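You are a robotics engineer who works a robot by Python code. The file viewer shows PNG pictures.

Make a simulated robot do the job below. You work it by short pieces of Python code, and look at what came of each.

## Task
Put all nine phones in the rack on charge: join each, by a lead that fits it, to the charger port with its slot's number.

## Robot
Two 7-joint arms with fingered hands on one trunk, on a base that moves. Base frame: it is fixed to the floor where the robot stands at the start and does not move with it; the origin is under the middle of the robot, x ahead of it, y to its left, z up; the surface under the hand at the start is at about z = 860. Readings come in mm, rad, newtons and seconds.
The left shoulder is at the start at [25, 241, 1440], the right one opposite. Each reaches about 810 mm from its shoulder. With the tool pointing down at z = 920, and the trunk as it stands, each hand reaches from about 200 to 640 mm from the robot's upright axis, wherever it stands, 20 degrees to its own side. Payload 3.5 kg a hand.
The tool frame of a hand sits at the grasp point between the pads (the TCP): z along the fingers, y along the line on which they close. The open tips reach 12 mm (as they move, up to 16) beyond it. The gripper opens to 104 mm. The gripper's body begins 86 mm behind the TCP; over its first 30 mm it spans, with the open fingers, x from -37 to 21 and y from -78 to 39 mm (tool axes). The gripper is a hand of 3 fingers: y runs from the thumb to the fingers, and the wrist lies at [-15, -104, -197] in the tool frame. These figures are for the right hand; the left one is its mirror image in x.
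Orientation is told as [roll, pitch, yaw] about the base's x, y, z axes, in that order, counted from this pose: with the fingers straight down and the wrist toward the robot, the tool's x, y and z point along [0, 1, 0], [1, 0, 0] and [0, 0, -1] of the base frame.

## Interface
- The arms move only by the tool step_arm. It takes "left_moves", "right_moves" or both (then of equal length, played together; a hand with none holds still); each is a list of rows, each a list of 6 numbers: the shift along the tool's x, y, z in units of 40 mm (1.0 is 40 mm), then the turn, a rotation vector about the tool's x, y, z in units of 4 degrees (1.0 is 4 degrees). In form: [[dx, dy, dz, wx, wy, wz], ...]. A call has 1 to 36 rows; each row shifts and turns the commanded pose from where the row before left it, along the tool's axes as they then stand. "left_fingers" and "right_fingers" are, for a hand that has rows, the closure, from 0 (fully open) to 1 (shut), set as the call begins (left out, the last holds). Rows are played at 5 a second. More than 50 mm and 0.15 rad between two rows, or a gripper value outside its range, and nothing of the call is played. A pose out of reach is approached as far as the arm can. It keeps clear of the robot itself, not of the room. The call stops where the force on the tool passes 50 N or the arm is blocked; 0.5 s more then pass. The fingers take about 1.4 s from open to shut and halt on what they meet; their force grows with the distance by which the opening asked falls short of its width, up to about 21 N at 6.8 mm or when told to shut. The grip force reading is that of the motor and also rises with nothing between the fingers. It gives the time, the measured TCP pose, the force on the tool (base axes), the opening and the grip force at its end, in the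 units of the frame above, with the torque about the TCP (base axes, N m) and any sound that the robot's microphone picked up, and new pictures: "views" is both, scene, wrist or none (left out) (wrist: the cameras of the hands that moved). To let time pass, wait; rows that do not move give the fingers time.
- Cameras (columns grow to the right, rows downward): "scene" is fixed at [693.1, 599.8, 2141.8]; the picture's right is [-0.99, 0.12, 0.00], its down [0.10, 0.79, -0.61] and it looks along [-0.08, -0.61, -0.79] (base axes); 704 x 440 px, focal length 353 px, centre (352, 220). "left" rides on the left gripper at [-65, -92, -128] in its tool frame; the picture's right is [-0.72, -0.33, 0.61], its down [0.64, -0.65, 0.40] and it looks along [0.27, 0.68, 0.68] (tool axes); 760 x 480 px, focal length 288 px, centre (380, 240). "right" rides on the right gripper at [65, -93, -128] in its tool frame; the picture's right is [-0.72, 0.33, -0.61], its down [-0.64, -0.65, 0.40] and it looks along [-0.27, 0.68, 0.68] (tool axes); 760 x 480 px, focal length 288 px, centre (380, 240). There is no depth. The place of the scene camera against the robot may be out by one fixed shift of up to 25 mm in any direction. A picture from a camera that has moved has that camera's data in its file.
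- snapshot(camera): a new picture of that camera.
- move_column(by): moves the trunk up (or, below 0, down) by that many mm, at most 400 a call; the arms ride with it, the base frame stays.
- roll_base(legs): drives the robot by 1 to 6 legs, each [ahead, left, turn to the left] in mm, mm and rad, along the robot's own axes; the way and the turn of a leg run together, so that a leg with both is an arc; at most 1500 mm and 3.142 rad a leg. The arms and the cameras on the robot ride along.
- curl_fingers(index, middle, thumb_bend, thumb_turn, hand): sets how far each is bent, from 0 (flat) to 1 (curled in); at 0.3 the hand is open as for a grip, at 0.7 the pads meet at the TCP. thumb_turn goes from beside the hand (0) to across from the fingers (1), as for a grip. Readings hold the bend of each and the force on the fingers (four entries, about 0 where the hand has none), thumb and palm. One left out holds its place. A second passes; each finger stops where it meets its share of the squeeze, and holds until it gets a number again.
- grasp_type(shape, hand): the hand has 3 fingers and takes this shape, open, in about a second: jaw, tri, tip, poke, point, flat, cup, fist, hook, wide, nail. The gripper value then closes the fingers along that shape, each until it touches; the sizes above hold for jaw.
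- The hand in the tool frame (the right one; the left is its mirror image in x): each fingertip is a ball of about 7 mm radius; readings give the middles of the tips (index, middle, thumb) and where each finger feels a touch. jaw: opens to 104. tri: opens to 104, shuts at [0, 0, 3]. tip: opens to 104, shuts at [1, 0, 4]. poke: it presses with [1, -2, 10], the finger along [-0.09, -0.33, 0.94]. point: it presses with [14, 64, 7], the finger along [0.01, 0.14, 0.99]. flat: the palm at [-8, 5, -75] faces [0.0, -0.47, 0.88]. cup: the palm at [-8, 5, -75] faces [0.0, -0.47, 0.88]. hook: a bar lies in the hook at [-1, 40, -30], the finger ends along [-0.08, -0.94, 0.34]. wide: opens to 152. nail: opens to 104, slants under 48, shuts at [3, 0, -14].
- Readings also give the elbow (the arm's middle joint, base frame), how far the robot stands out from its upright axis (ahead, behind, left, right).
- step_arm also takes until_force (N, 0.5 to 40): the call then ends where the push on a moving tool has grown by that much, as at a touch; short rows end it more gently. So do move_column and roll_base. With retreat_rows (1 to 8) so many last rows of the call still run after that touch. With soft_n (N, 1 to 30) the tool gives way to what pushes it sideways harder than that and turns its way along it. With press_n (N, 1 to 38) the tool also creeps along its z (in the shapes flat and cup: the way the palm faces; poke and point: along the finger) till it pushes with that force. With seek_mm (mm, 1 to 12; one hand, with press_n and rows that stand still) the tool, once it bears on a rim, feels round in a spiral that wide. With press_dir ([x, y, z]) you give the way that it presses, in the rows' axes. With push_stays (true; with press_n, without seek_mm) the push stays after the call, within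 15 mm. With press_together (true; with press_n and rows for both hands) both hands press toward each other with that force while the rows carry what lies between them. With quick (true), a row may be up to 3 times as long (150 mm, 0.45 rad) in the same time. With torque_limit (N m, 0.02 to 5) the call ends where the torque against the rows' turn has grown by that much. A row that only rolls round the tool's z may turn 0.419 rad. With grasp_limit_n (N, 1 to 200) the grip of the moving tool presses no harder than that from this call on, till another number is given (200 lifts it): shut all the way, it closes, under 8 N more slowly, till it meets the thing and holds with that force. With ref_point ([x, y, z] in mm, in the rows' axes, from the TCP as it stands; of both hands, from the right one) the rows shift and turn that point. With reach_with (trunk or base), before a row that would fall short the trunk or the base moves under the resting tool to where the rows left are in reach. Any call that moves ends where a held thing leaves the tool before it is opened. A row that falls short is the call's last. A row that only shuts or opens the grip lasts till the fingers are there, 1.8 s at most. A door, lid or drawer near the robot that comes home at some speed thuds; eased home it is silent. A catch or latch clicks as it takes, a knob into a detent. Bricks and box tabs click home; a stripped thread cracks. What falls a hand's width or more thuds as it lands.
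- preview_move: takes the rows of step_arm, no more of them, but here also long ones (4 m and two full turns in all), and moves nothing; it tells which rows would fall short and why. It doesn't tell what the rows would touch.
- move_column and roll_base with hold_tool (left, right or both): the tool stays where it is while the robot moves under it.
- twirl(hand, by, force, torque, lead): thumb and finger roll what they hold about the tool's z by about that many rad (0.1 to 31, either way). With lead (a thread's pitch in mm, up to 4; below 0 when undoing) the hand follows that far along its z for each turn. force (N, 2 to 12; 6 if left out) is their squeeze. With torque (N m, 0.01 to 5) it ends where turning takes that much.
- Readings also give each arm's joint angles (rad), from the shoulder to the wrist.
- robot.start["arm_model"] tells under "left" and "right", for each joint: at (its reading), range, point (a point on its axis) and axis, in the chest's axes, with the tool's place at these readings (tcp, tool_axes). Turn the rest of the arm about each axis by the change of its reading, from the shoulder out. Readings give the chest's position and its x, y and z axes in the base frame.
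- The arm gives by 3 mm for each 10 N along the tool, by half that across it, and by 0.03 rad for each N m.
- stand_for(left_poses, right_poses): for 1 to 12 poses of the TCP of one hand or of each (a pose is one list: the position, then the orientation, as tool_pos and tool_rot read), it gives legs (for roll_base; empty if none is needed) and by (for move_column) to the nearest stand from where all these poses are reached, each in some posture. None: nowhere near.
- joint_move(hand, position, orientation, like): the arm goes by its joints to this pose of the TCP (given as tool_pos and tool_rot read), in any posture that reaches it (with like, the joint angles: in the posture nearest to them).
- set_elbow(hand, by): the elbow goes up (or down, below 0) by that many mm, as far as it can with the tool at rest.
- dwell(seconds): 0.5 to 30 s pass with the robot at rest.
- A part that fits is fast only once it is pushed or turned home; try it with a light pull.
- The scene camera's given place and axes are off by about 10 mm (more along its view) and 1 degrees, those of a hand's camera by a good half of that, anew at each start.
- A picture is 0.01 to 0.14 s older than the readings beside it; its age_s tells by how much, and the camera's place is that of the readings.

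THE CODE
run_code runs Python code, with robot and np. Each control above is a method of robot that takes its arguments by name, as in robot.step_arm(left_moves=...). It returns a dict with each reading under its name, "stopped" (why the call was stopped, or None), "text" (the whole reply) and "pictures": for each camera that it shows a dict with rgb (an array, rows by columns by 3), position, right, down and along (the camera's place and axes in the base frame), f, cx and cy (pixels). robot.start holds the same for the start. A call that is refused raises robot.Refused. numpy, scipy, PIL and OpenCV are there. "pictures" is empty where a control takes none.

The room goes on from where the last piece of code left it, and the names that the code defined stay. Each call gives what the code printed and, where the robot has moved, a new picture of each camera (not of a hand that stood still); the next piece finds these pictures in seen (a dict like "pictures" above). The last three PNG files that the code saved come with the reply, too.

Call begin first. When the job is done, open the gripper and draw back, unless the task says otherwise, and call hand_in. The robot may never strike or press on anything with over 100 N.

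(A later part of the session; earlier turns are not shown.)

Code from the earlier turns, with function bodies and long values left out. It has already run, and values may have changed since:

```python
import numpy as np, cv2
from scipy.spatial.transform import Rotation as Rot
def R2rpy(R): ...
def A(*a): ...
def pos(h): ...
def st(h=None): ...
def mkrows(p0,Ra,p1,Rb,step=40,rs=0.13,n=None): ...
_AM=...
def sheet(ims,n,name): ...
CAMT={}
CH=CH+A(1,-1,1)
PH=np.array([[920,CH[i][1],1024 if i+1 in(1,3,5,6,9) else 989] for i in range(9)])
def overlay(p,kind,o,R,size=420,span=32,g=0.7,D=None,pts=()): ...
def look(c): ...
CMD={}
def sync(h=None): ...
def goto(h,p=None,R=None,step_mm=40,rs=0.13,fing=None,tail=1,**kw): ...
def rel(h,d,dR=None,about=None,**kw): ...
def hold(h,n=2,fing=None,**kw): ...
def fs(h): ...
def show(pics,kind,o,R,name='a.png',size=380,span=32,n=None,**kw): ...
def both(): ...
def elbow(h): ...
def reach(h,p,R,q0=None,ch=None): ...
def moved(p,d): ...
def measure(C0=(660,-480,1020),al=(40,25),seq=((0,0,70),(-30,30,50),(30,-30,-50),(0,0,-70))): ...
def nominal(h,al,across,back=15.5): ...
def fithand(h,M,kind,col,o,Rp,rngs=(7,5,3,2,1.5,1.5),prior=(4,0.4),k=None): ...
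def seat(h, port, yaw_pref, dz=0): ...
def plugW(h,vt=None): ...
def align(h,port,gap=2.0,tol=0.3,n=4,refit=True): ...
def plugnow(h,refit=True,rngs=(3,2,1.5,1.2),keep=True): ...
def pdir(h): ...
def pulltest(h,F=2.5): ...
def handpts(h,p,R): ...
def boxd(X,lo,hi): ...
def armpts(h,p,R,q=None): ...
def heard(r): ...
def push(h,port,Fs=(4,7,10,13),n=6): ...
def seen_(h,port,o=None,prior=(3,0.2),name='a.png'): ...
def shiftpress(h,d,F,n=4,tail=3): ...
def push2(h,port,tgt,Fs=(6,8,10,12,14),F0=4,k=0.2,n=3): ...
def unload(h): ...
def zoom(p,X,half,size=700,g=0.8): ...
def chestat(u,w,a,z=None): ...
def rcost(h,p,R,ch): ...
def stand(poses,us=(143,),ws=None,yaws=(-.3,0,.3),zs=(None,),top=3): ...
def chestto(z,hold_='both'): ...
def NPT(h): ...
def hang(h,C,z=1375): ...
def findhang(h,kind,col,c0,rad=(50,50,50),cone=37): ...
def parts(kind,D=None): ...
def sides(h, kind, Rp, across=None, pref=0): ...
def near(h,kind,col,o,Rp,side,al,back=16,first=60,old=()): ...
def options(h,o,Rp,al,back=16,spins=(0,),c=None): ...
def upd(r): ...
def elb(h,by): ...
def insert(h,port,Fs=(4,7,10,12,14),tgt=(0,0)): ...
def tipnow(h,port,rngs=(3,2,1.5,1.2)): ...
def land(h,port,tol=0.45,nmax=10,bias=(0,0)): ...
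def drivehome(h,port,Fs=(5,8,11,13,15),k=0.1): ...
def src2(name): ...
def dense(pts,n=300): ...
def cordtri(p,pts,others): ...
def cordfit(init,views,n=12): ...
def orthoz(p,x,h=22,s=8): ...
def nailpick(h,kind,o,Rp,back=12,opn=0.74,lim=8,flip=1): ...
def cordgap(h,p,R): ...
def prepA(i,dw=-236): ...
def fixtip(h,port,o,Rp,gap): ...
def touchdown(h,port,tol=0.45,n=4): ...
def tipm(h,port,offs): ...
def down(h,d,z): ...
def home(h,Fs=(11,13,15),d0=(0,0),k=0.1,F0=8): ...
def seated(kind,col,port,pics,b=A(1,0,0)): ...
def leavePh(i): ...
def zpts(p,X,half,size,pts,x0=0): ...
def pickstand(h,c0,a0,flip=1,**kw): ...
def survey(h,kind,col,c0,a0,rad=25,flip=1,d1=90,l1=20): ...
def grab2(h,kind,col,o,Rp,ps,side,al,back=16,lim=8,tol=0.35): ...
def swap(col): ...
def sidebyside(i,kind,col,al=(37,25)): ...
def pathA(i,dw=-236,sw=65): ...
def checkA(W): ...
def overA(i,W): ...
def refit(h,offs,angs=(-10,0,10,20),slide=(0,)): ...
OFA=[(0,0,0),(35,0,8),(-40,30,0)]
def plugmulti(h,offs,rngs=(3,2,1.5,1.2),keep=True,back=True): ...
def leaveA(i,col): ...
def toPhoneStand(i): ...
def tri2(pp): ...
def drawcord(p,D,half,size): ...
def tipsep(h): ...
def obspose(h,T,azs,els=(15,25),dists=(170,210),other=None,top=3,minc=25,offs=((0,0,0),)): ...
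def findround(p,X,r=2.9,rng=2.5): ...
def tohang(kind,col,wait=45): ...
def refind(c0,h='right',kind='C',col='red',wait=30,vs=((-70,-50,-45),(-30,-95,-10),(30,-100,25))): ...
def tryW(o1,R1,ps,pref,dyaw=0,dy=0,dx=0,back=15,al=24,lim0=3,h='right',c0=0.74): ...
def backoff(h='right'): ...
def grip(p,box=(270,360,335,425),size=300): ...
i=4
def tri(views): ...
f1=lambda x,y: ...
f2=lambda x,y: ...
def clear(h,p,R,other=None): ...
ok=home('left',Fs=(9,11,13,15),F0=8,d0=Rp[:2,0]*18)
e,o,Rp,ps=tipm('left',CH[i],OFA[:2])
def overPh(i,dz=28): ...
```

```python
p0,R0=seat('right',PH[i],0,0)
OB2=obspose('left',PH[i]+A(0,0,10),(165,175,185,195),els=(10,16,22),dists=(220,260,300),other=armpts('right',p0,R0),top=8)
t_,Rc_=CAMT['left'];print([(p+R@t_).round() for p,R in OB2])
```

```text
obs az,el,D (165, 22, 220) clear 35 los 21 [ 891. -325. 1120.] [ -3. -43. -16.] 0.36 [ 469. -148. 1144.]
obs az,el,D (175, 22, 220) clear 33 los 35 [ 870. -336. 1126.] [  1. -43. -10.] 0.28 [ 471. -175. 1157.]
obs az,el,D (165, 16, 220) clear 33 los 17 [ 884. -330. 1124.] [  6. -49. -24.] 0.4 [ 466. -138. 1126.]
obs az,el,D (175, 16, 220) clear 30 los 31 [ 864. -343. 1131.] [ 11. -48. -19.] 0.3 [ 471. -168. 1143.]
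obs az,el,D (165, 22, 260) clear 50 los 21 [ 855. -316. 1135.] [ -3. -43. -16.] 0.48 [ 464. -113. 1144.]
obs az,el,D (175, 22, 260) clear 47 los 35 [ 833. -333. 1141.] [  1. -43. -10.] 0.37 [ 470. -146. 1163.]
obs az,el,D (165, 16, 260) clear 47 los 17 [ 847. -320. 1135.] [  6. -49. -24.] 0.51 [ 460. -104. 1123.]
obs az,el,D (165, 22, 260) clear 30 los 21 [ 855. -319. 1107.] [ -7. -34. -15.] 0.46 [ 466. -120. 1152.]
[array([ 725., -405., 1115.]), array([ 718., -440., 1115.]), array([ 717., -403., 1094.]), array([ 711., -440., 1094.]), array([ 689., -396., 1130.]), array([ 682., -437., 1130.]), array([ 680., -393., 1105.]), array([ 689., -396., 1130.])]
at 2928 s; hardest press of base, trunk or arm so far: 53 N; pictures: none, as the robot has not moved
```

```python
def gapall(h,p,R,other):return min(list(cordgap(h,p,R).values())+[clear(h,p,R,other)])
def toObs(p,R,offs,via=((-170,140,45),(-50,25,30)),minc=18):
    oth=armpts('right',*CMD['right']);P_=[CMD['left']]+[(p+A(*d),R) for d in via]+[(p,R)]
    gs=[]
    for (a,Ra),(b,Rb) in zip(P_[:-1],P_[1:]):
        rv=Rot.from_matrix(Rb@Ra.T).as_rotvec();gs.append(round(min(gapall('left',a+(b-a)*t,Rot.from_rotvec(rv*t).as_matrix()@Ra,oth) for t in(.25,.5,.75,1))))
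    go=[round(gapall('left',p+A(*d),R,oth)) for d in offs];re=[reach('left',p+A(*d),R)['e'] for d in offs];print('gaps',gs,go,re)
    if min(gs+go)<minc or max(re)>1:raise RuntimeError('tight')
    for k,(b,Rb) in enumerate(P_[1:]):
        r=goto('left',b,Rb,step_mm=25 if k==0 else 12,tail=3 if k==len(via) else 0,**({} if k==0 else {'until_force':3}))
        if r['stopped']:raise RuntimeError('stopped')
OFF=[(0,0,0),(-10,50,12),(-30,-35,12)]
toObs(*OB2[3],OFF)
o,Rp,ps=refit('right',OFF,angs=(-8,0,8));print(o-PH[i]);show(ps,'C',o,Rp,size=380,span=45,pts=[PH[i]])
```

```text
gaps [172, 65, 30] [30, 49, 7] [0.0, 0.0, 0.0]
Traceback (most recent call last):
  File "code261", line 13, in <module>
    toObs(*OB2[3],OFF)
    ~~~~~^^^^^^^^^^^^^
  File "code261", line 8, in toObs
    if min(gs+go)<minc or max(re)>1:raise RuntimeError('tight')
                                    ^^^^^^^^^^^^^^^^^^^^^^^^^^^
RuntimeError: tight
at 2928 s; hardest press of base, trunk or arm so far: 53 N; pictures: none, as the robot has not moved
```

```python
OFF=[(0,0,0),(-5,55,15),(-50,-20,8)]
toObs(*OB2[3],OFF)
o,Rp,ps=refit('right',OFF,angs=(-8,0,8));print(o-PH[i]);show(ps,'C',o,Rp,size=380,span=45,pts=[PH[i]])
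```

```text
gaps [172, 65, 30] [30, 50, 30] [0.0, 0.0, 0.0]
goto off left [-0.96 -1.03 -1.4 ] [ 0.31 -0.14  0.36]
SHORT left [-48.87 -35.75  28.3 ] stops so far: 2
goto off left [-48.87 -35.75  28.3 ] [-0.01  0.   -0.01]
SHORT left [-14.8  -52.36  -8.1 ] stops so far: 2
goto off left [-14.8  -52.36  -8.1 ] [ 0.   -0.   -0.01]
SHORT left [ 22.27   0.17 -17.  ] stops so far: 2
SHORT left [-23.84  22.38  28.3 ] stops so far: 2
SHORT left [  0.41 -20.86 -10.1 ] stops so far: 2
right al 40.3 tilt_y -1.9 pinch in plug [-15.47  -0.5   -2.46] {'n': 129, 'med': 0.18, 'good': 123} [(123, 0), (123, 8), (65, -8)]
[-2.74 -3.21 27.69]
at 2948 s; hardest press of base, trunk or arm so far: 53 N; pictures: scene, left, a.png
```

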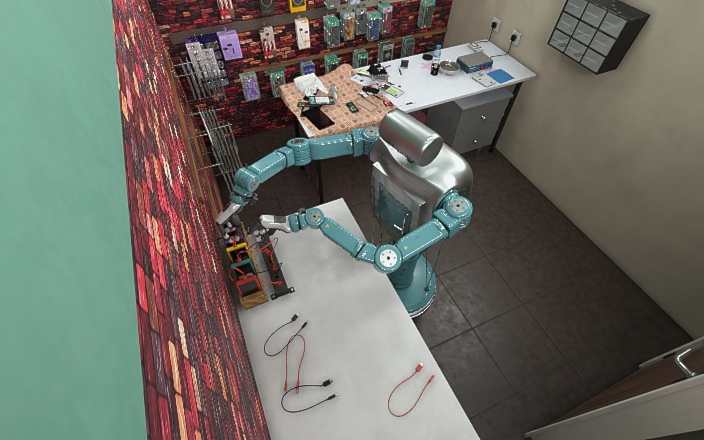

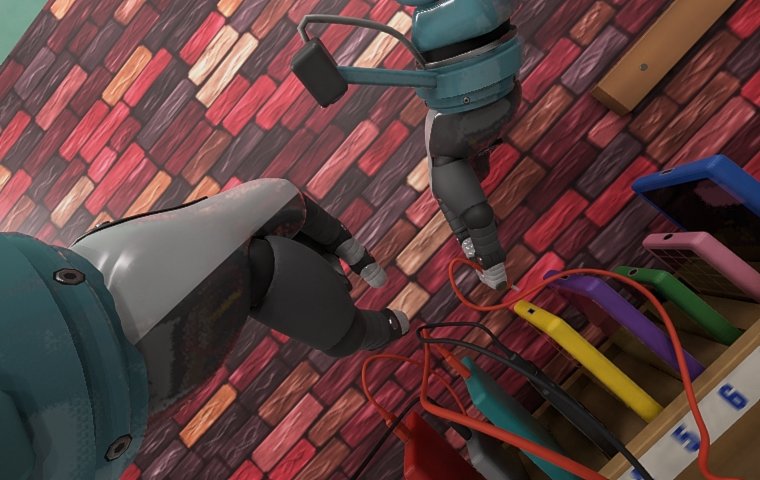

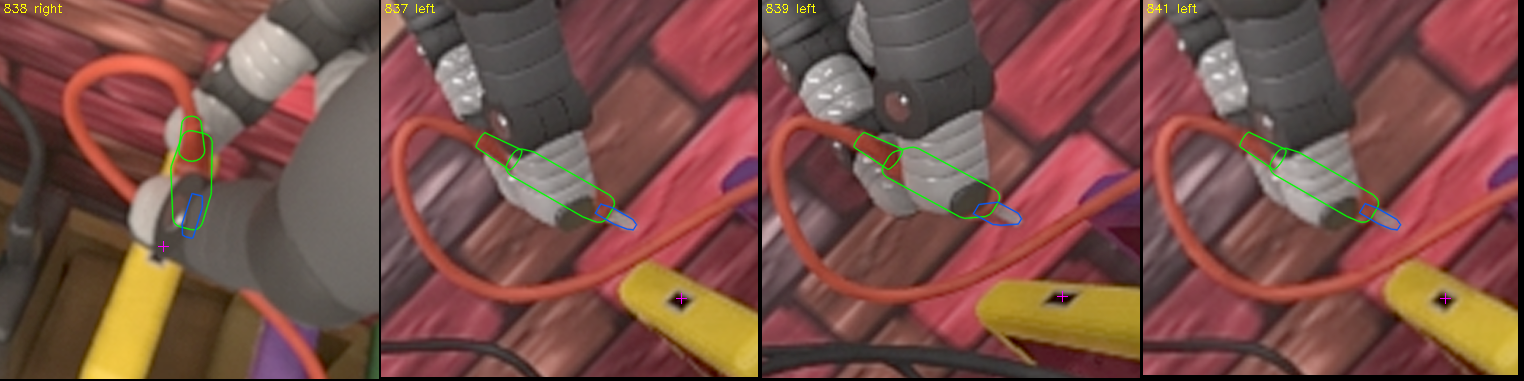

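```python
sync();st();fs('right');print(_AM['left']['rng'].round(2).tolist(),elbow('left'))
print(robot.preview_move(left_moves=mkrows(*CMD['left'],*OB2[3],40,0.13))['text'][:600])
a,b=both()
sheet([zoom(a,PH[i]+A(-20,0,10),110,700),zoom(b,PH[i]+A(-20,0,10),110,700)],2,'a.png')
```

```text
left p [ 847.6  -393.92 1124.1 ] rpy [ 10.7 -48.  -18.9] F [ 0.3  0.4 -1.1] w 22.4 gf 0.0 q [ 1.49 -0.01 -1.19  1.29  0.02 -0.87  0.99]
right p [ 920.35 -457.74 1067.5 ] rpy [28.2 -2.4 -1. ] F [-0.8  1.   0.4] w 5.7 gf 5.9 q [ 1.69  0.5  -1.22  0.95  1.24 -1.    0.83]
base [ 144.51 -425.56    0.23] chest [ 203.26 -415.42 1169.3 ] t 2948.1 stopped None
right w 5.7 gf 5.9 ff [6.5, 0.1, 0.0, 0.1, 6.6, 0.0] tips [[1.4, 9.6, 3.9], [-8.5, -2.5, -58.8], [1.1, -13.6, 2.7]] touch ['right_touch: [[0.8, 4.2, 4.0], -, [0.5, -7.3, 2.7]]'] F [-0.8  1.   0.4]
[[-1.15, 2.97], [-0.4, 2.57], [-2.57, 2.57], [0.03, 2.51], [-2.86, 2.86], [-2.01, 2.01], [-3.0, 3.0]] [ 462.17 -136.12 1108.1 ]
every row is in reach
left fingertips at the last pose, as now bent (base frame): [[960.0, -91.0, 1123.0], [906.0, -90.0, 1142.0], [935.0, -90.0, 1097.0]]
at 2948 s; hardest press of base, trunk or arm so far: 53 N; pictures: scene, a.png
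```

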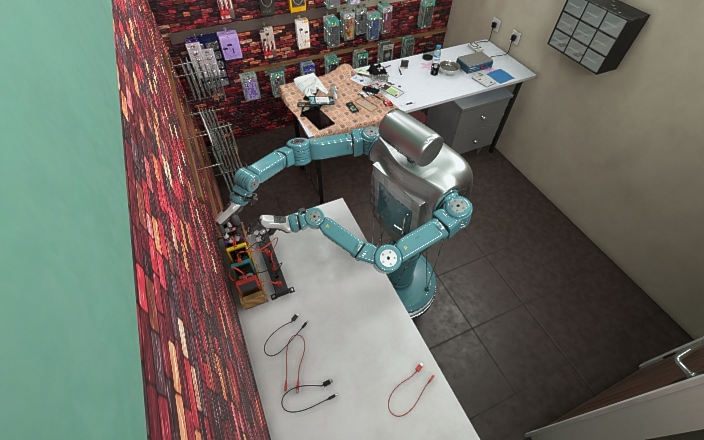

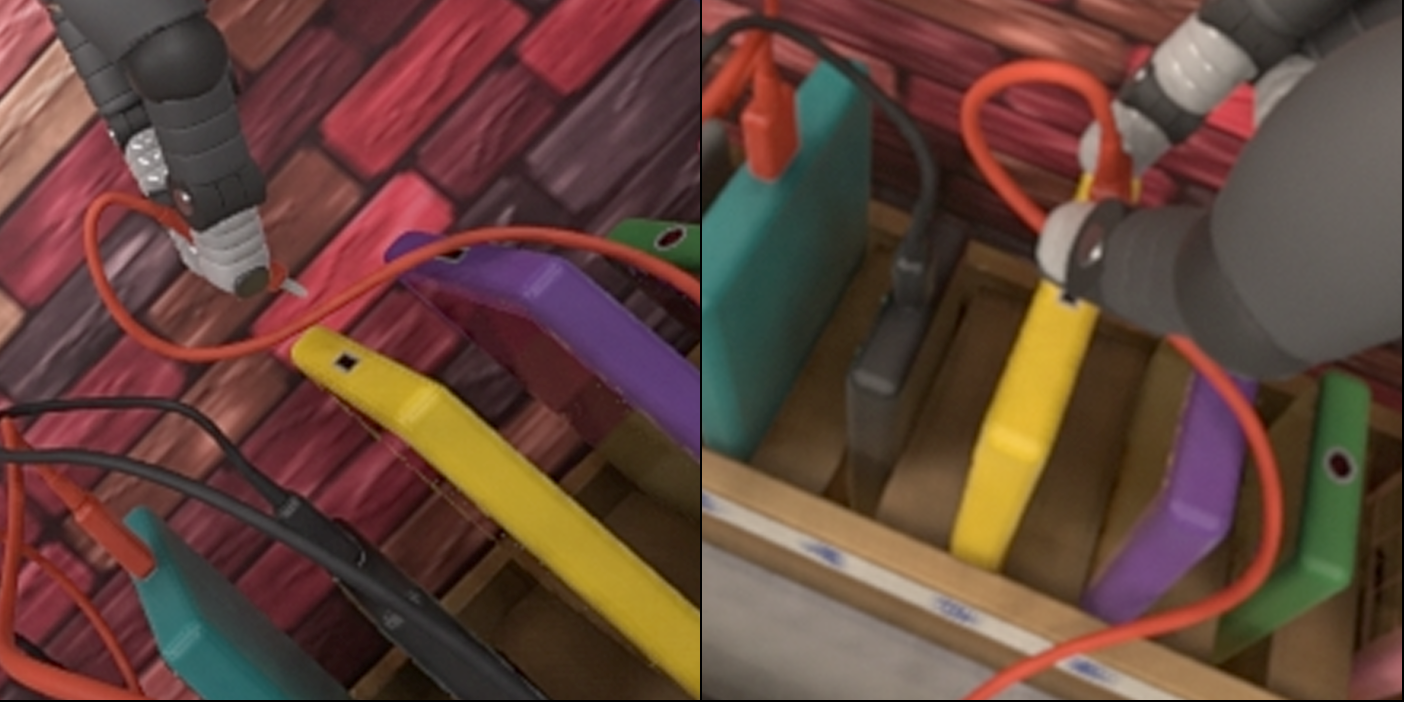

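```python
rel('left',(-45,70,15),step_mm=10,until_force=3,tail=3)
hold('right',3,1.0,grasp_limit_n=7.5)
p,R=seat('right',PH[i],0,28);print(np.degrees(R2rpy(R)).round())
goto('right',p+A(-10,0,22),R,step_mm=6,rs=0.05,tail=0,until_force=2.5)
goto('right',p+A(-75,0,22),R,step_mm=8,tail=0,until_force=2.5)
goto('right',p+A(-75,0,-17),R,step_mm=6,tail=3,until_force=2.5);fs('right')
a,b=both()
sheet([zoom(a,PH[i]+A(-60,0,0),130,700),zoom(b,PH[i]+A(-60,0,0),130,700)],2,'a.png')
```

```text
SHORT left [ 29.17  11.58 -21.2 ] stops so far: 2
[12.  0. -2.]
SHORT right [ 1.64 11.08 -1.98] stops so far: 2
goto off right [ 1.64 11.08 -1.98] [ 0.   -0.01 -0.01]
goto off right [2.11 1.5  7.22] [-0.01 -0.   -0.01]
SHORT right [ -3.84 -20.52   7.32] stops so far: 2
goto off right [ -3.84 -20.52   7.32] [-0.01 -0.   -0.  ]
right w 5.3 gf 7.5 ff [7.9, 0.0, 0.0, 0.0, 7.8, 0.0] tips [[2.8, 8.8, 3.9], [-8.5, -2.5, -58.8], [1.0, -13.3, 3.0]] touch ['right_touch: [[1.0, 5.2, 3.7], -, [0.9, -7.8, 2.8]]'] F [ 0.9 -0.2 -0.1]
at 2961 s; hardest press of base, trunk or arm so far: 53 N; pictures: scene, right, left, a.png
```

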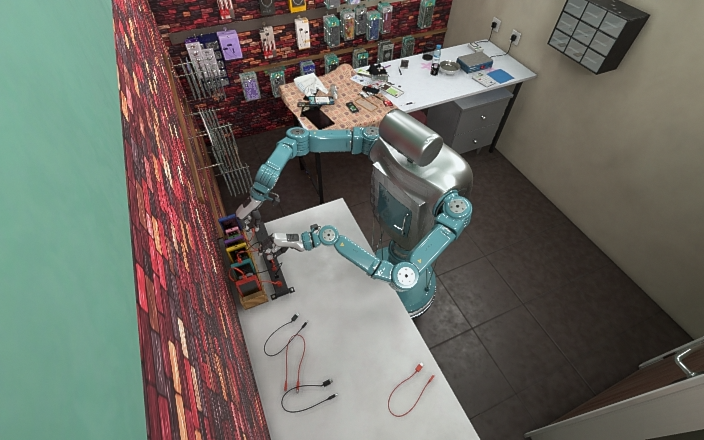

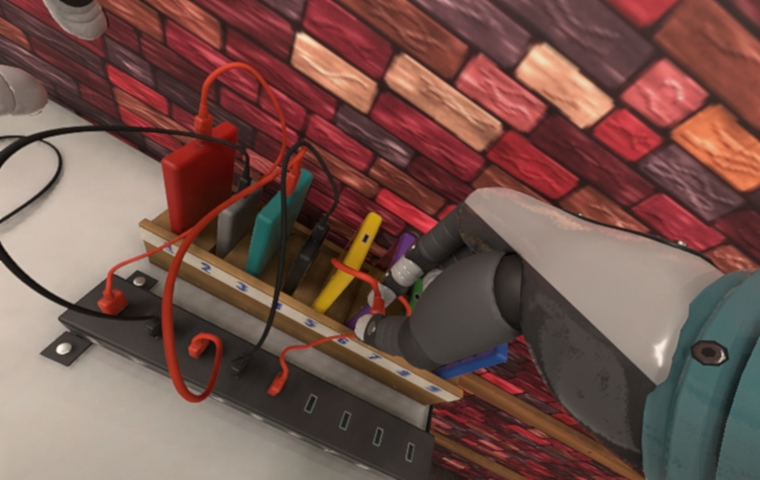

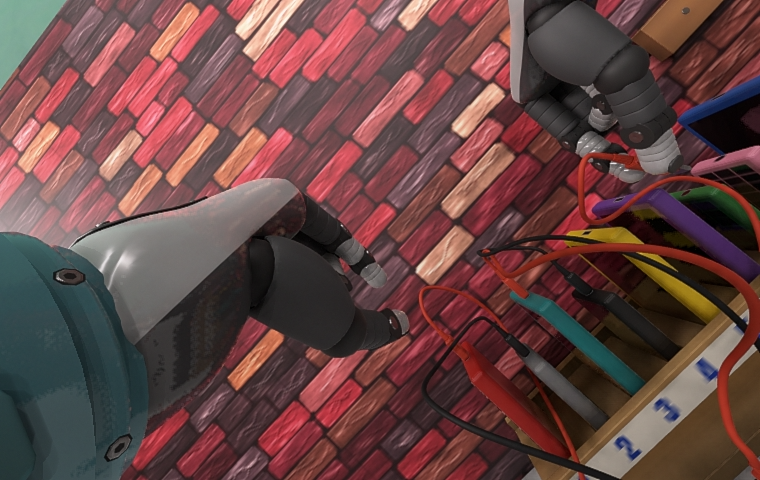

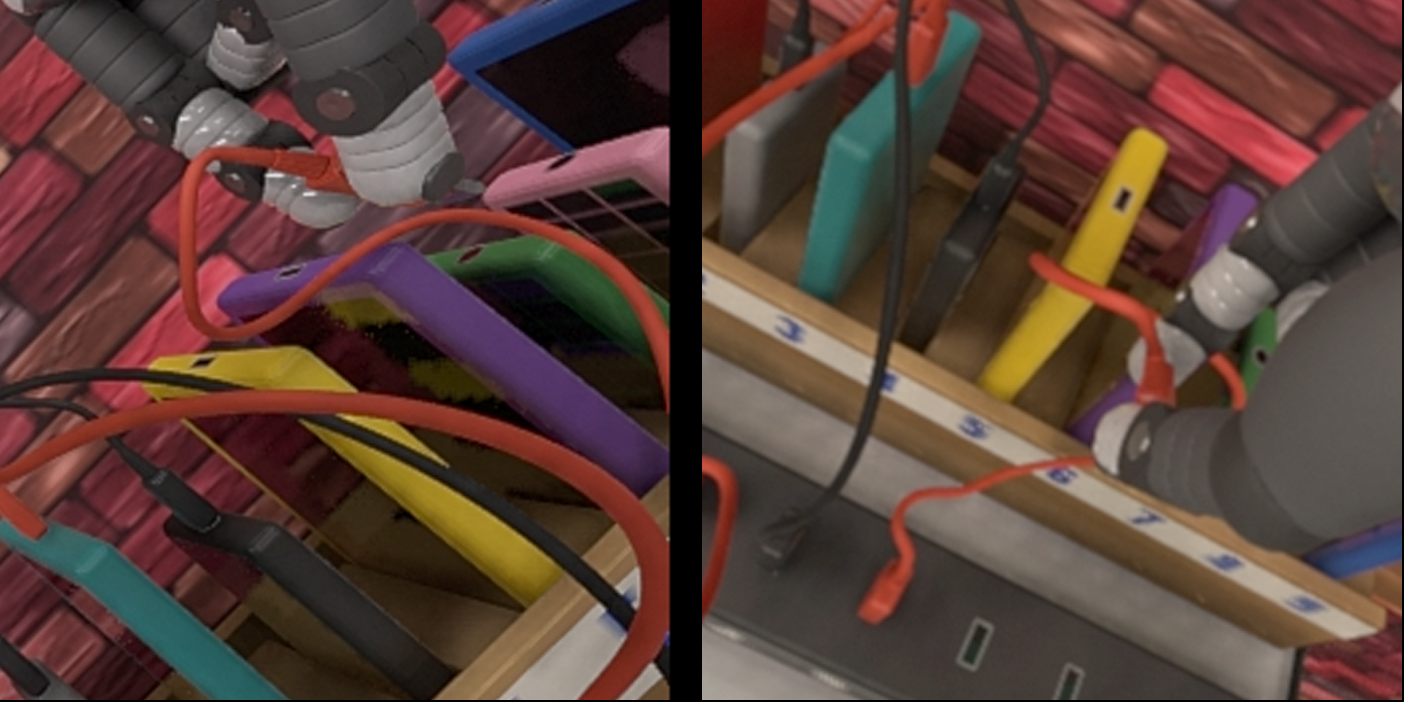

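```python
import glob,re
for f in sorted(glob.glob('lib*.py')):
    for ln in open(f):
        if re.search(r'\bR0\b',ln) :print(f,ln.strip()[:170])
print(R0)
```

```text
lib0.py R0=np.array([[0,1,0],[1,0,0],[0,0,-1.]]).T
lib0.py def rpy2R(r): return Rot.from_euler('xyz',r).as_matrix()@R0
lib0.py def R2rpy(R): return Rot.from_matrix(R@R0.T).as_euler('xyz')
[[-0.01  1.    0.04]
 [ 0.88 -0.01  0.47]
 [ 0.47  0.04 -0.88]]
at 2961 s; hardest press of base, trunk or arm so far: 53 N; pictures: none, as the robot has not moved
```

```python
_R0=np.array([[0,1,0],[1,0,0],[0,0,-1.]]).T;R0=_R0.copy()
def rpy2R(r): return Rot.from_euler('xyz',r).as_matrix()@_R0
def R2rpy(R): return Rot.from_matrix(R@_R0.T).as_euler('xyz')
import types,dis
def gl(fn):
    out=set()
    def walk(c):
        for ins in dis.get_instructions(c):
            if ins.opname=='LOAD_GLOBAL':out.add(ins.argval)
        for k in c.co_consts:
            if isinstance(k,types.CodeType):walk(k)
    walk(fn.__code__);return out
use={}
for n_,f_ in list(globals().items()):
    if isinstance(f_,types.FunctionType) and f_.__globals__ is globals():
        for g_ in gl(f_):
            if g_ in globals() and not callable(globals()[g_]) and not isinstance(globals()[g_],types.ModuleType):use.setdefault(g_,[]).append(n_)
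            if g_ in('tri','grip','f1','f2'):use.setdefault(g_,[]).append(n_)
for k_,v_ in use.items():print(k_,type(globals()[k_]).__name__,v_[:5])
upd(robot.dwell(seconds=0.5));sync();st();print(cordgap('left',*CMD['left']),cordgap('right',*CMD['right']),clear('right',*CMD['right']),clear('left',*CMD['left']))
```

```text
_R0 ndarray ['rpy2R', 'R2rpy']
RT ndarray ['toT', 'pos', 'rot', 'force', 'torque']
S dict ['pos', 'rot', 'force', 'torque', 'basepose']
TH float ['basepose']
CMD dict ['step', 'goto', 'rel', 'sync', 'applyrows']
robot Robot ['step', 'prev', '_snap', 'shape', '_drive']
_AM dict ['fk', 'ik', 'ikm', 'reach', 'rcost']
CAL list ['calrun']
CR ndarray ['cams']
cid ndarray ['cams']
CP ndarray ['cams']
J ndarray ['epi']
I list ['epi']
pairs ndarray ['epi']
HE dict ['corr']
PICS list ['_snap']
HM dict ['visible', 'feats']
tri function ['refine']
_an ndarray ['circ']
DIM dict ['parts', 'fitplug', 'edgefit', 'align', '_parts']
CH ndarray ['portres', 'localize', 'overA', 'leaveA', 'prepA']
sift SIFT ['feats', 'localize']
par dict ['fnd']
bf BFMatcher ['localize']
MI ndarray ['localize']
MD ndarray ['localize']
FULLC set ['localize', 'leaveA']
CAMT dict ['localize', 'obspose']
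MX ndarray ['localize']
DOWN ndarray ['pickR', 'insR', 'seat', 'align', 'pdir']
SG dict ['pickR', 'caps', 'insR', 'pinT', 'graspR']
HOLD dict ['fithand', 'seat', 'plugW', 'plugnow', 'align']
CORDS dict ['obspose', 'cordgap']
QN dict ['rcost']
_d ndarray ['_parts']
PH ndarray ['toPhoneStand', 'overPh']
left p [ 831.71 -312.54 1118.1 ] rpy [ 10.7 -48.2 -18.9] F [ 0.4 -0.   0.2] w 22.4 gf 0.1 q [ 1.45  0.26 -1.16  1.52  0.1  -0.84  0.94]
right p [ 844.16 -479.32 1058.5 ] rpy [11.6  0.1 -2. ] F [-0.6  1.1  0.2] w 5.3 gf 7.1 q [ 1.79  0.63 -1.39  1.38  1.12 -1.3   1.09]
base [ 144.51 -425.56    0.23] chest [ 203.07 -415.36 1171.1 ] t 2961.2 stopped None
{2: 30, 3: 53, 1: 78, 4: 81} {2: 139, 3: 72, 1: 168, 4: 44} 25.34909674064587 86.04603609209593
at 2961 s; hardest press of base, trunk or arm so far: 53 N; pictures: scene
```

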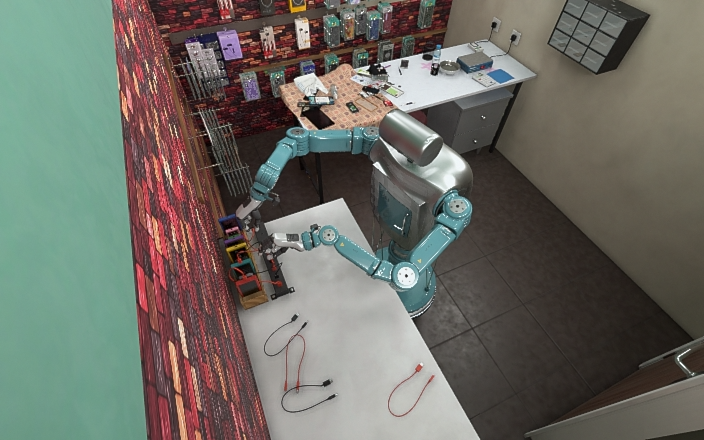

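```python
p,R=seat('right',PH[i],0,11);print(p,np.degrees(R2rpy(R)).round(),clear('right',p+A(-80,0,0),R),cordgap('right',p+A(-80,0,0),R))
goto('right',p+A(-80,-10,12),R,step_mm=6,rs=0.05,tail=0,until_force=2.5)
goto('right',p+A(-80,0,0),R,step_mm=6,rs=0.05,tail=3,until_force=2.5);fs('right')
a,b=both()
sheet([zoom(a,PH[i]+A(-60,0,0),130,700),zoom(b,PH[i]+A(-60,0,0),130,700)],2,'a.png')
pS,RS=seat('right',PH[i],0,0)
OB2=obspose('left',PH[i]+A(0,0,10),(155,165,175,185),els=(12,18,24),dists=(220,260,300),other=armpts('right',pS,RS),top=6)
```

```text
[ 922.94 -458.68 1051.18] [40. -2. -3.] 20.986666633571573 {2: 119, 3: 53, 1: 151, 4: 20}
right w 4.4 gf 7.3 ff [8.1, 0.1, 0.0, 0.0, 8.1, 0.0] tips [[0.4, 9.9, 5.2], [-8.5, -2.5, -58.8], [1.0, -12.4, 2.2]] touch ['right_touch: [[1.3, 5.1, 4.3], -, [1.5, -6.8, 2.8]]'] F [-0.3  0.8 -0.7]
obs az,el,D (165, 24, 220) clear 33 los 23 [ 892. -324. 1118.] [ 23. -43. -14.] 0.32 [ 469. -159. 1132.]
obs az,el,D (165, 24, 220) clear 40 los 23 [ 902. -346. 1124.] [ 40. -32. -32.] 0.23 [ 471. -187. 1166.]
obs az,el,D (175, 24, 220) clear 33 los 36 [ 872. -334. 1124.] [ 27. -43.  -8.] 0.24 [ 469. -186. 1136.]
obs az,el,D (165, 18, 220) clear 35 los 18 [ 886. -329. 1123.] [ 32. -49. -23.] 0.37 [ 465. -147. 1115.]
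obs az,el,D (165, 24, 220) clear 29 los 23 [ 910. -387. 1144.] [ 36. -46. -43.] 0.29 [ 471. -170. 1150.]
obs az,el,D (175, 18, 220) clear 31 los 32 [ 866. -341. 1130.] [ 37. -49. -17.] 0.27 [ 468. -176. 1122.]
at 2965 s; hardest press of base, trunk or arm so far: 53 N; pictures: scene, right, a.png
```

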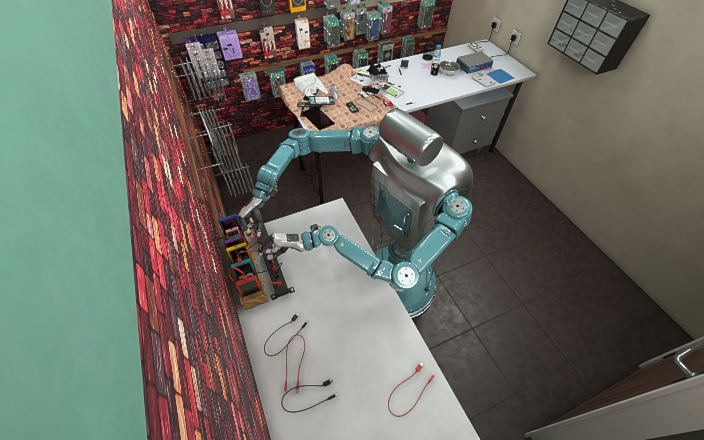

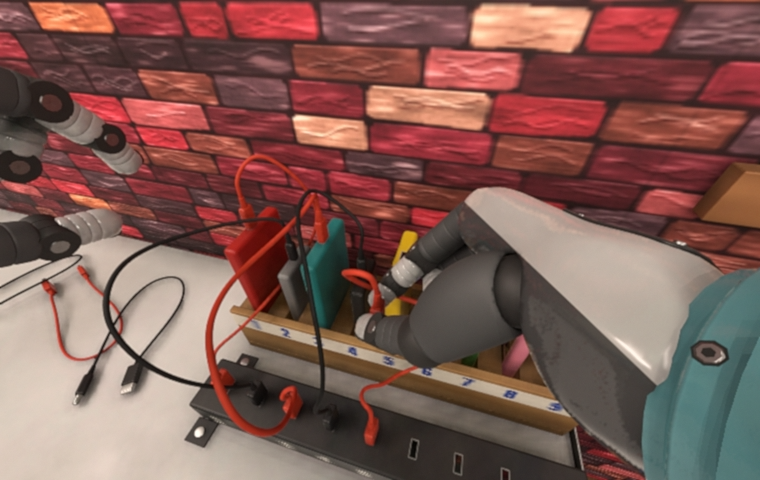

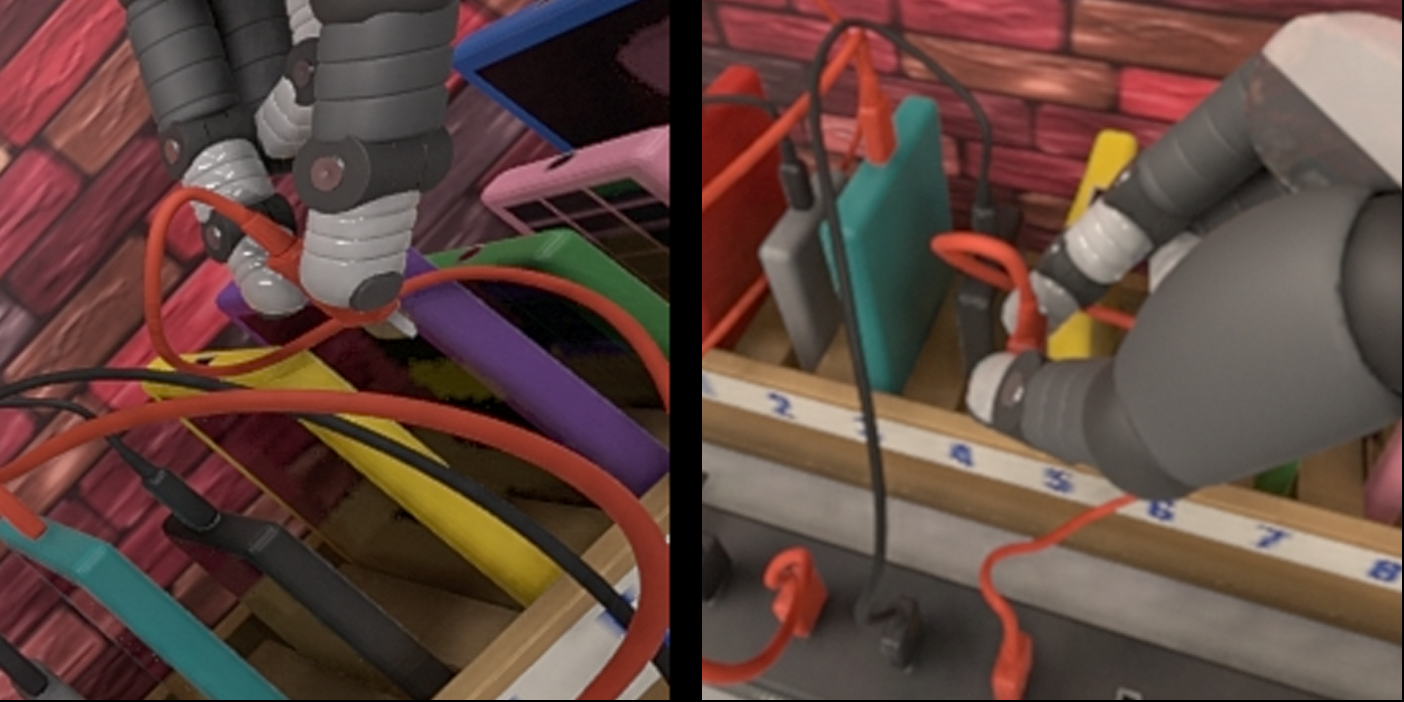

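```python
import inspect
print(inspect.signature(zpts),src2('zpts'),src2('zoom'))
o,Rp=plugW('right',b['vt']);print(o,Rp[:,0])
```

```text
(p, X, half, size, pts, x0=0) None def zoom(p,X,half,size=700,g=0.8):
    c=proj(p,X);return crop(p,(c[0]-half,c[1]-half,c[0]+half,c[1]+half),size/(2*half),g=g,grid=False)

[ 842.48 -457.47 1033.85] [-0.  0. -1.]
at 2965 s; hardest press of base, trunk or arm so far: 53 N; pictures: none, as the robot has not moved
```

```python
X_=PH[i]+A(-60,0,0)
la=zpts(a,X_,130,700,[(225,205),(195,193),(165,210),(152,260),(155,330),(175,362),(230,368),(290,348),(345,320),(420,285),(480,272),(550,283),(620,320),(660,375)])
lb=zpts(b,X_,130,700,[(1022,275),(1000,248),(965,240),(938,245),(965,265),(1005,287),(1090,314),(1130,322),(1130,500),(1070,528),(1020,550),(990,565),(992,600)],x0=702)
init=[CH[i]+A(0,0,33),(835,-458,955),(850,-490,970),(870,-530,1000),(875,-510,1030),(865,-465,1030),(860,-425,1045),(850,-430,1075),o+A(0,0,33)]
X5=cordfit(init,[(a,la),(b,lb)],18);print(X5.round())
```

```text
cord len 308.0 cost 18.6
[[ 817. -458.  930.]
 [ 834. -449.  947.]
 [ 840. -464.  959.]
 [ 848. -478.  969.]
 [ 854. -494.  977.]
 [ 866. -505.  986.]
 [ 880. -511.  993.]
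 [ 894. -509. 1001.]
 [ 890. -497. 1008.]
 [ 883. -484. 1015.]
 [ 877. -470. 1022.]
 [ 873. -455. 1028.]
 [ 869. -441. 1036.]
 [ 865. -430. 1048.]
 [ 856. -429. 1061.]
 [ 847. -435. 1073.]
 [ 844. -447. 1082.]
 [ 842. -457. 1067.]]
at 2965 s; hardest press of base, trunk or arm so far: 53 N; pictures: none, as the robot has not moved
```

```python
p,R=seat('right',PH[i],0,0)
goto('right',p+A(-70,0,70),R,step_mm=8,tail=0,until_force=2)
goto('right',p+A(-20,10,105),R,step_mm=8,tail=2,until_force=1.5);fs('right');I=[zoom(look('right'),pos('right')+A(0,0,-30),130,500)]
print(clear('right',p+A(8,12,60),R),cordgap('right',p+A(8,12,60),R))
goto('right',p+A(8,12,90),R,step_mm=6,tail=0,until_force=1.5)
goto('right',p+A(8,12,45),R,step_mm=6,tail=2,until_force=2);fs('right')
OFF=[(0,0,0),(-5,55,15),(-50,-20,8)]
toObs(*OB2[5],OFF,via=((-50,25,20),))
a,b=both();sheet(I+[zoom(a,PH[i]+A(-20,0,20),110,500),zoom(b,PH[i]+A(-20,0,20),110,500)],3,'a.png')
```

```text
right w 3.7 gf 7.6 ff [7.2, 0.0, 0.0, 0.0, 7.2, 0.1] tips [[0.4, 9.9, 5.2], [-8.5, -2.5, -58.8], [1.0, -12.4, 2.2]] touch ['right_touch: [[1.7, 5.4, 3.1], -, [0.7, -7.0, 3.7]]'] F [ 0.1 -0.1 -0.2]
15.921941711083036 {2: 107, 3: 52, 1: 120, 4: 44}
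right w 4.2 gf 7.8 ff [8.2, 0.1, 0.1, 0.0, 8.2, 0.0] tips [[0.4, 9.9, 5.2], [-8.5, -2.5, -58.8], [1.0, -12.4, 2.2]] touch ['right_touch: [[1.2, 5.0, 3.7], -, [1.5, -7.0, 4.2]]'] F [ 0.1  0.1 -0.2]
gaps [37, 31] [31, 51, 32] [0.0, 0.0, 0.0]
at 2980 s; hardest press of base, trunk or arm so far: 53 N; pictures: scene, right, left, a.png
```

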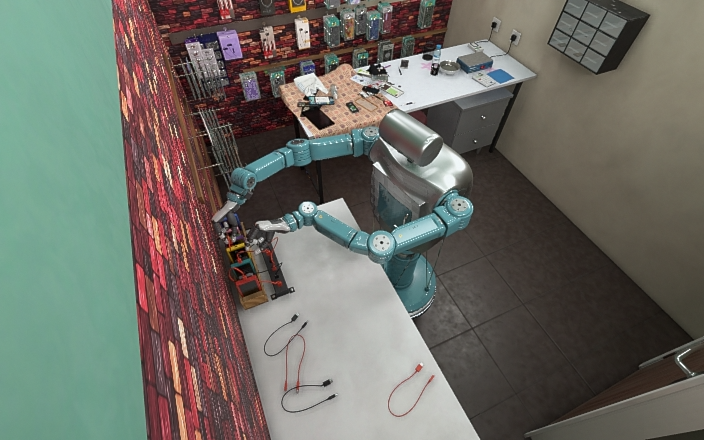

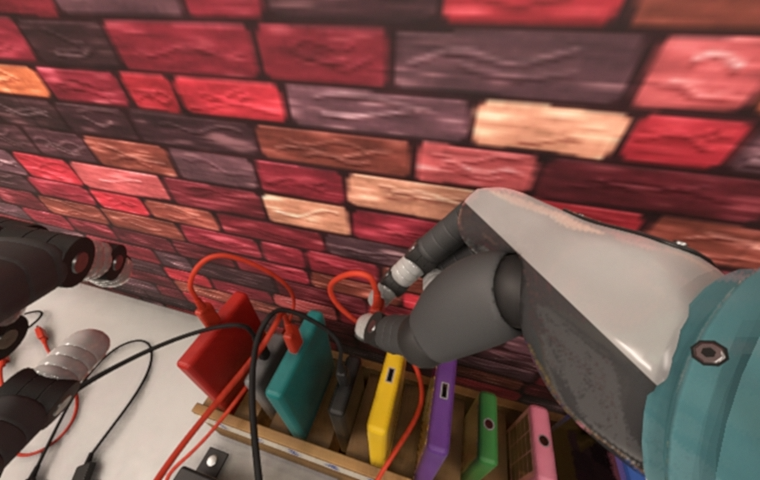

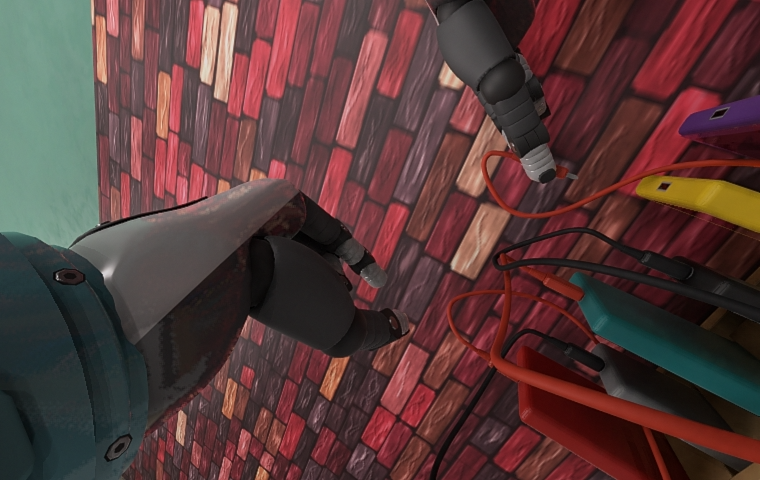

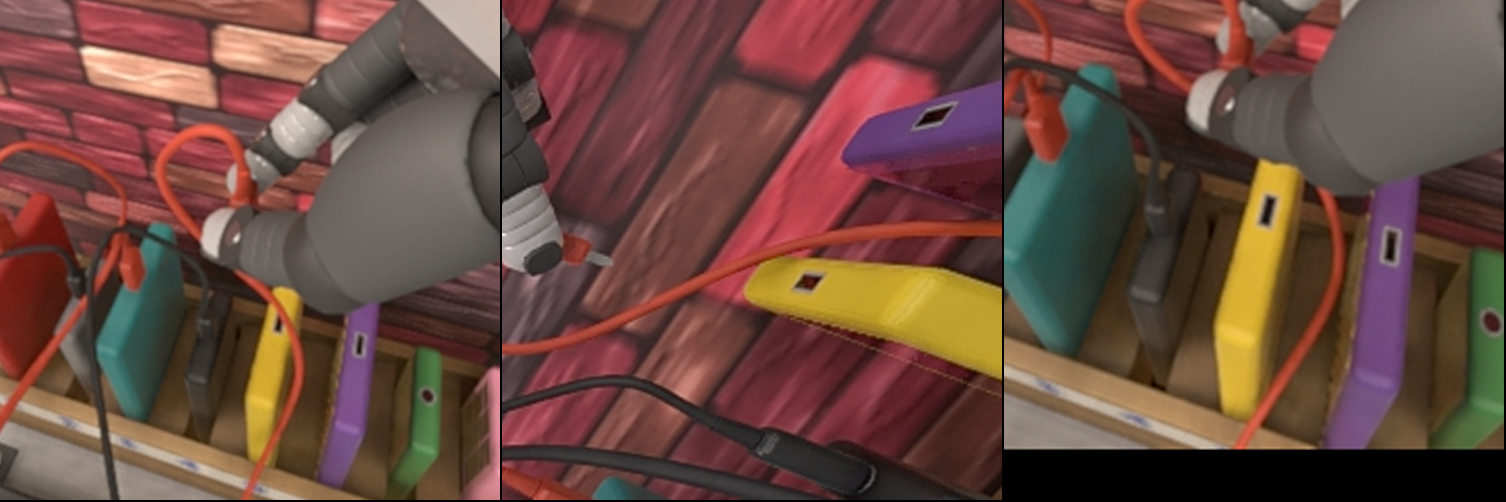

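```python
rel('left',(-40,70,20),step_mm=10,until_force=3)
oth=armpts('left',*CMD['left']);I=[]
for d in ((-20,10,110),(-45,15,125),(-45,55,125),(0,52,110),(0,42,75)):
    g=gapall('right',p+A(*d),R,oth);print(d,round(g))
    if g<12:break
    r=goto('right',p+A(*d),R,step_mm=7,tail=2,until_force=1.5)
    if r['stopped']:break
    I.append(zoom(look('right'),PH[i]+A(-20,10,10),110,450))
fs('right');a,b=both();I.append(zoom(a,PH[i]+A(-20,10,30),110,450));sheet(I,3,'a.png')
```

```text
(-20, 10, 110) 44
(-45, 15, 125) 69
(-45, 55, 125) 65
(0, 52, 110) 24
(0, 42, 75) 24
right w 5.6 gf 7.5 ff [8.1, 0.1, 0.0, 0.0, 8.0, 0.1] tips [[0.4, 9.9, 5.2], [-8.5, -2.5, -58.8], [1.3, -12.1, 2.5]] touch ['right_touch: [[1.3, 4.5, 4.1], -, [1.2, -7.9, 3.5]]'] F [-0.6 -0.7  0.1]
at 2996 s; hardest press of base, trunk or arm so far: 53 N; pictures: scene, right, left, a.png
```

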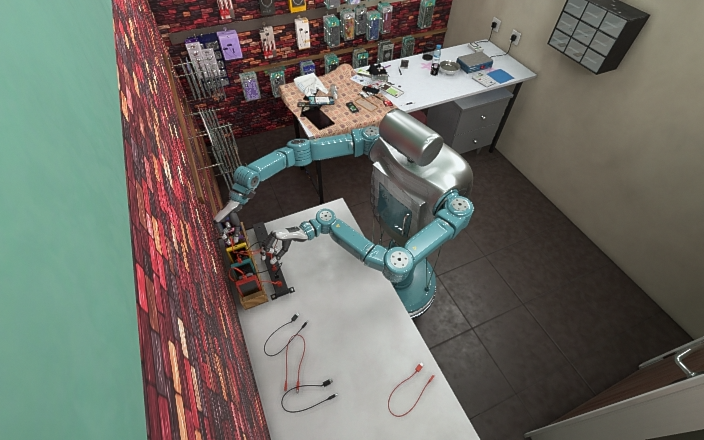

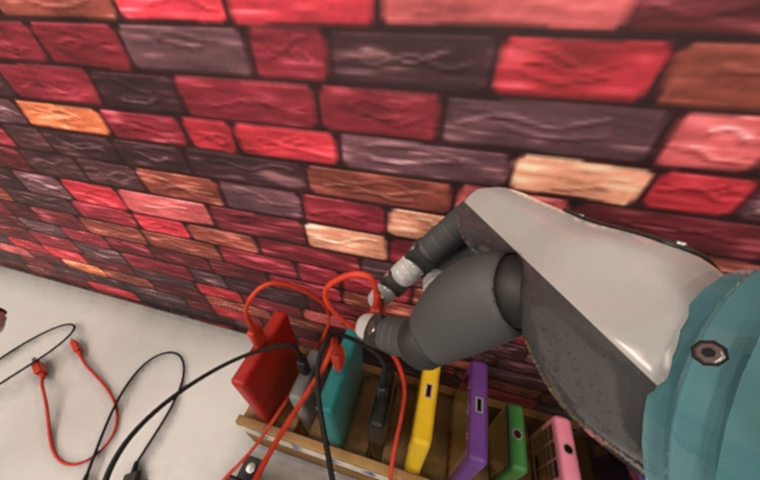

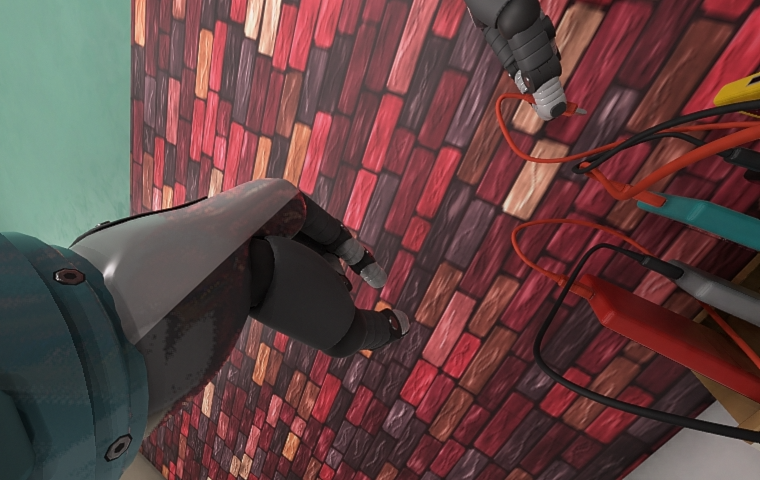

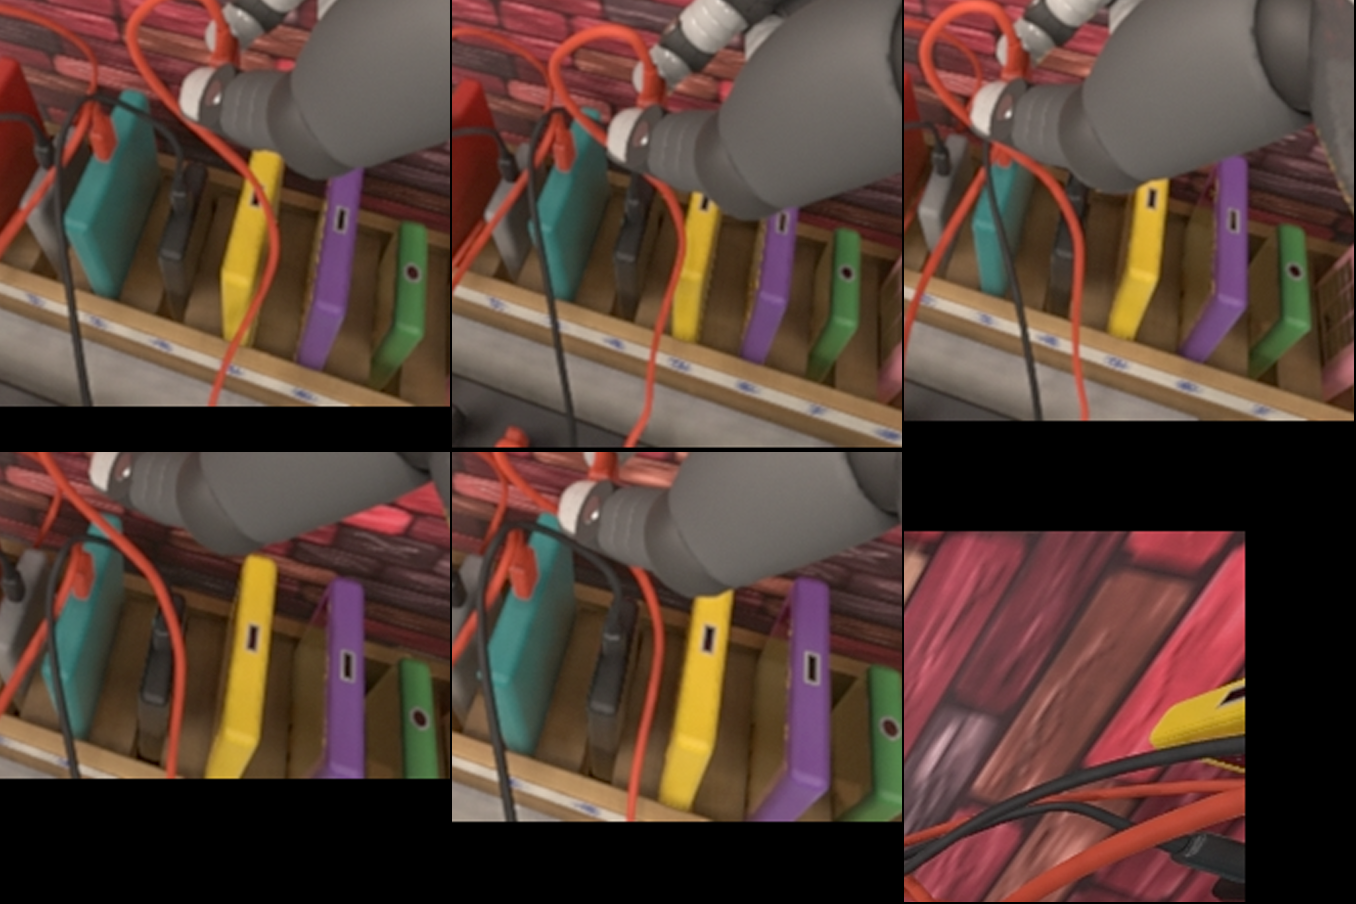

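```python
I=[]
for d in ((0,32,50),(0,20,28),(0,6,20),(0,0,18)):
    r=goto('right',p+A(*d),R,step_mm=5,tail=2,until_force=1.5)
    if r['stopped']:break
    I.append(zoom(look('right'),PH[i]+A(-20,10,10),110,380))
toObs(*OB2[5],OFF,via=((-30,25,20),))
o,Rp,ps=refit('right',OFF,angs=(-8,0,8));print(o-PH[i],Rp[:,0]);sheet(I+[overlay(q,'C',o,Rp,size=380,span=50) for q in ps],4,'a.png')
```

```text
gaps [57, 31] [31, 51, 32] [0.0, 0.0, 0.0]
right al 41.9 tilt_y -0.0 pinch in plug [-14.73  -0.39  -2.41] {'n': 174, 'med': 0.32, 'good': 130} [(130, 0), (130, 8), (69, -8)]
[-0.38  0.43 19.14] [ 0.03 -0.03 -1.  ]
at 3011 s; hardest press of base, trunk or arm so far: 53 N; pictures: scene, right, left, a.png
```

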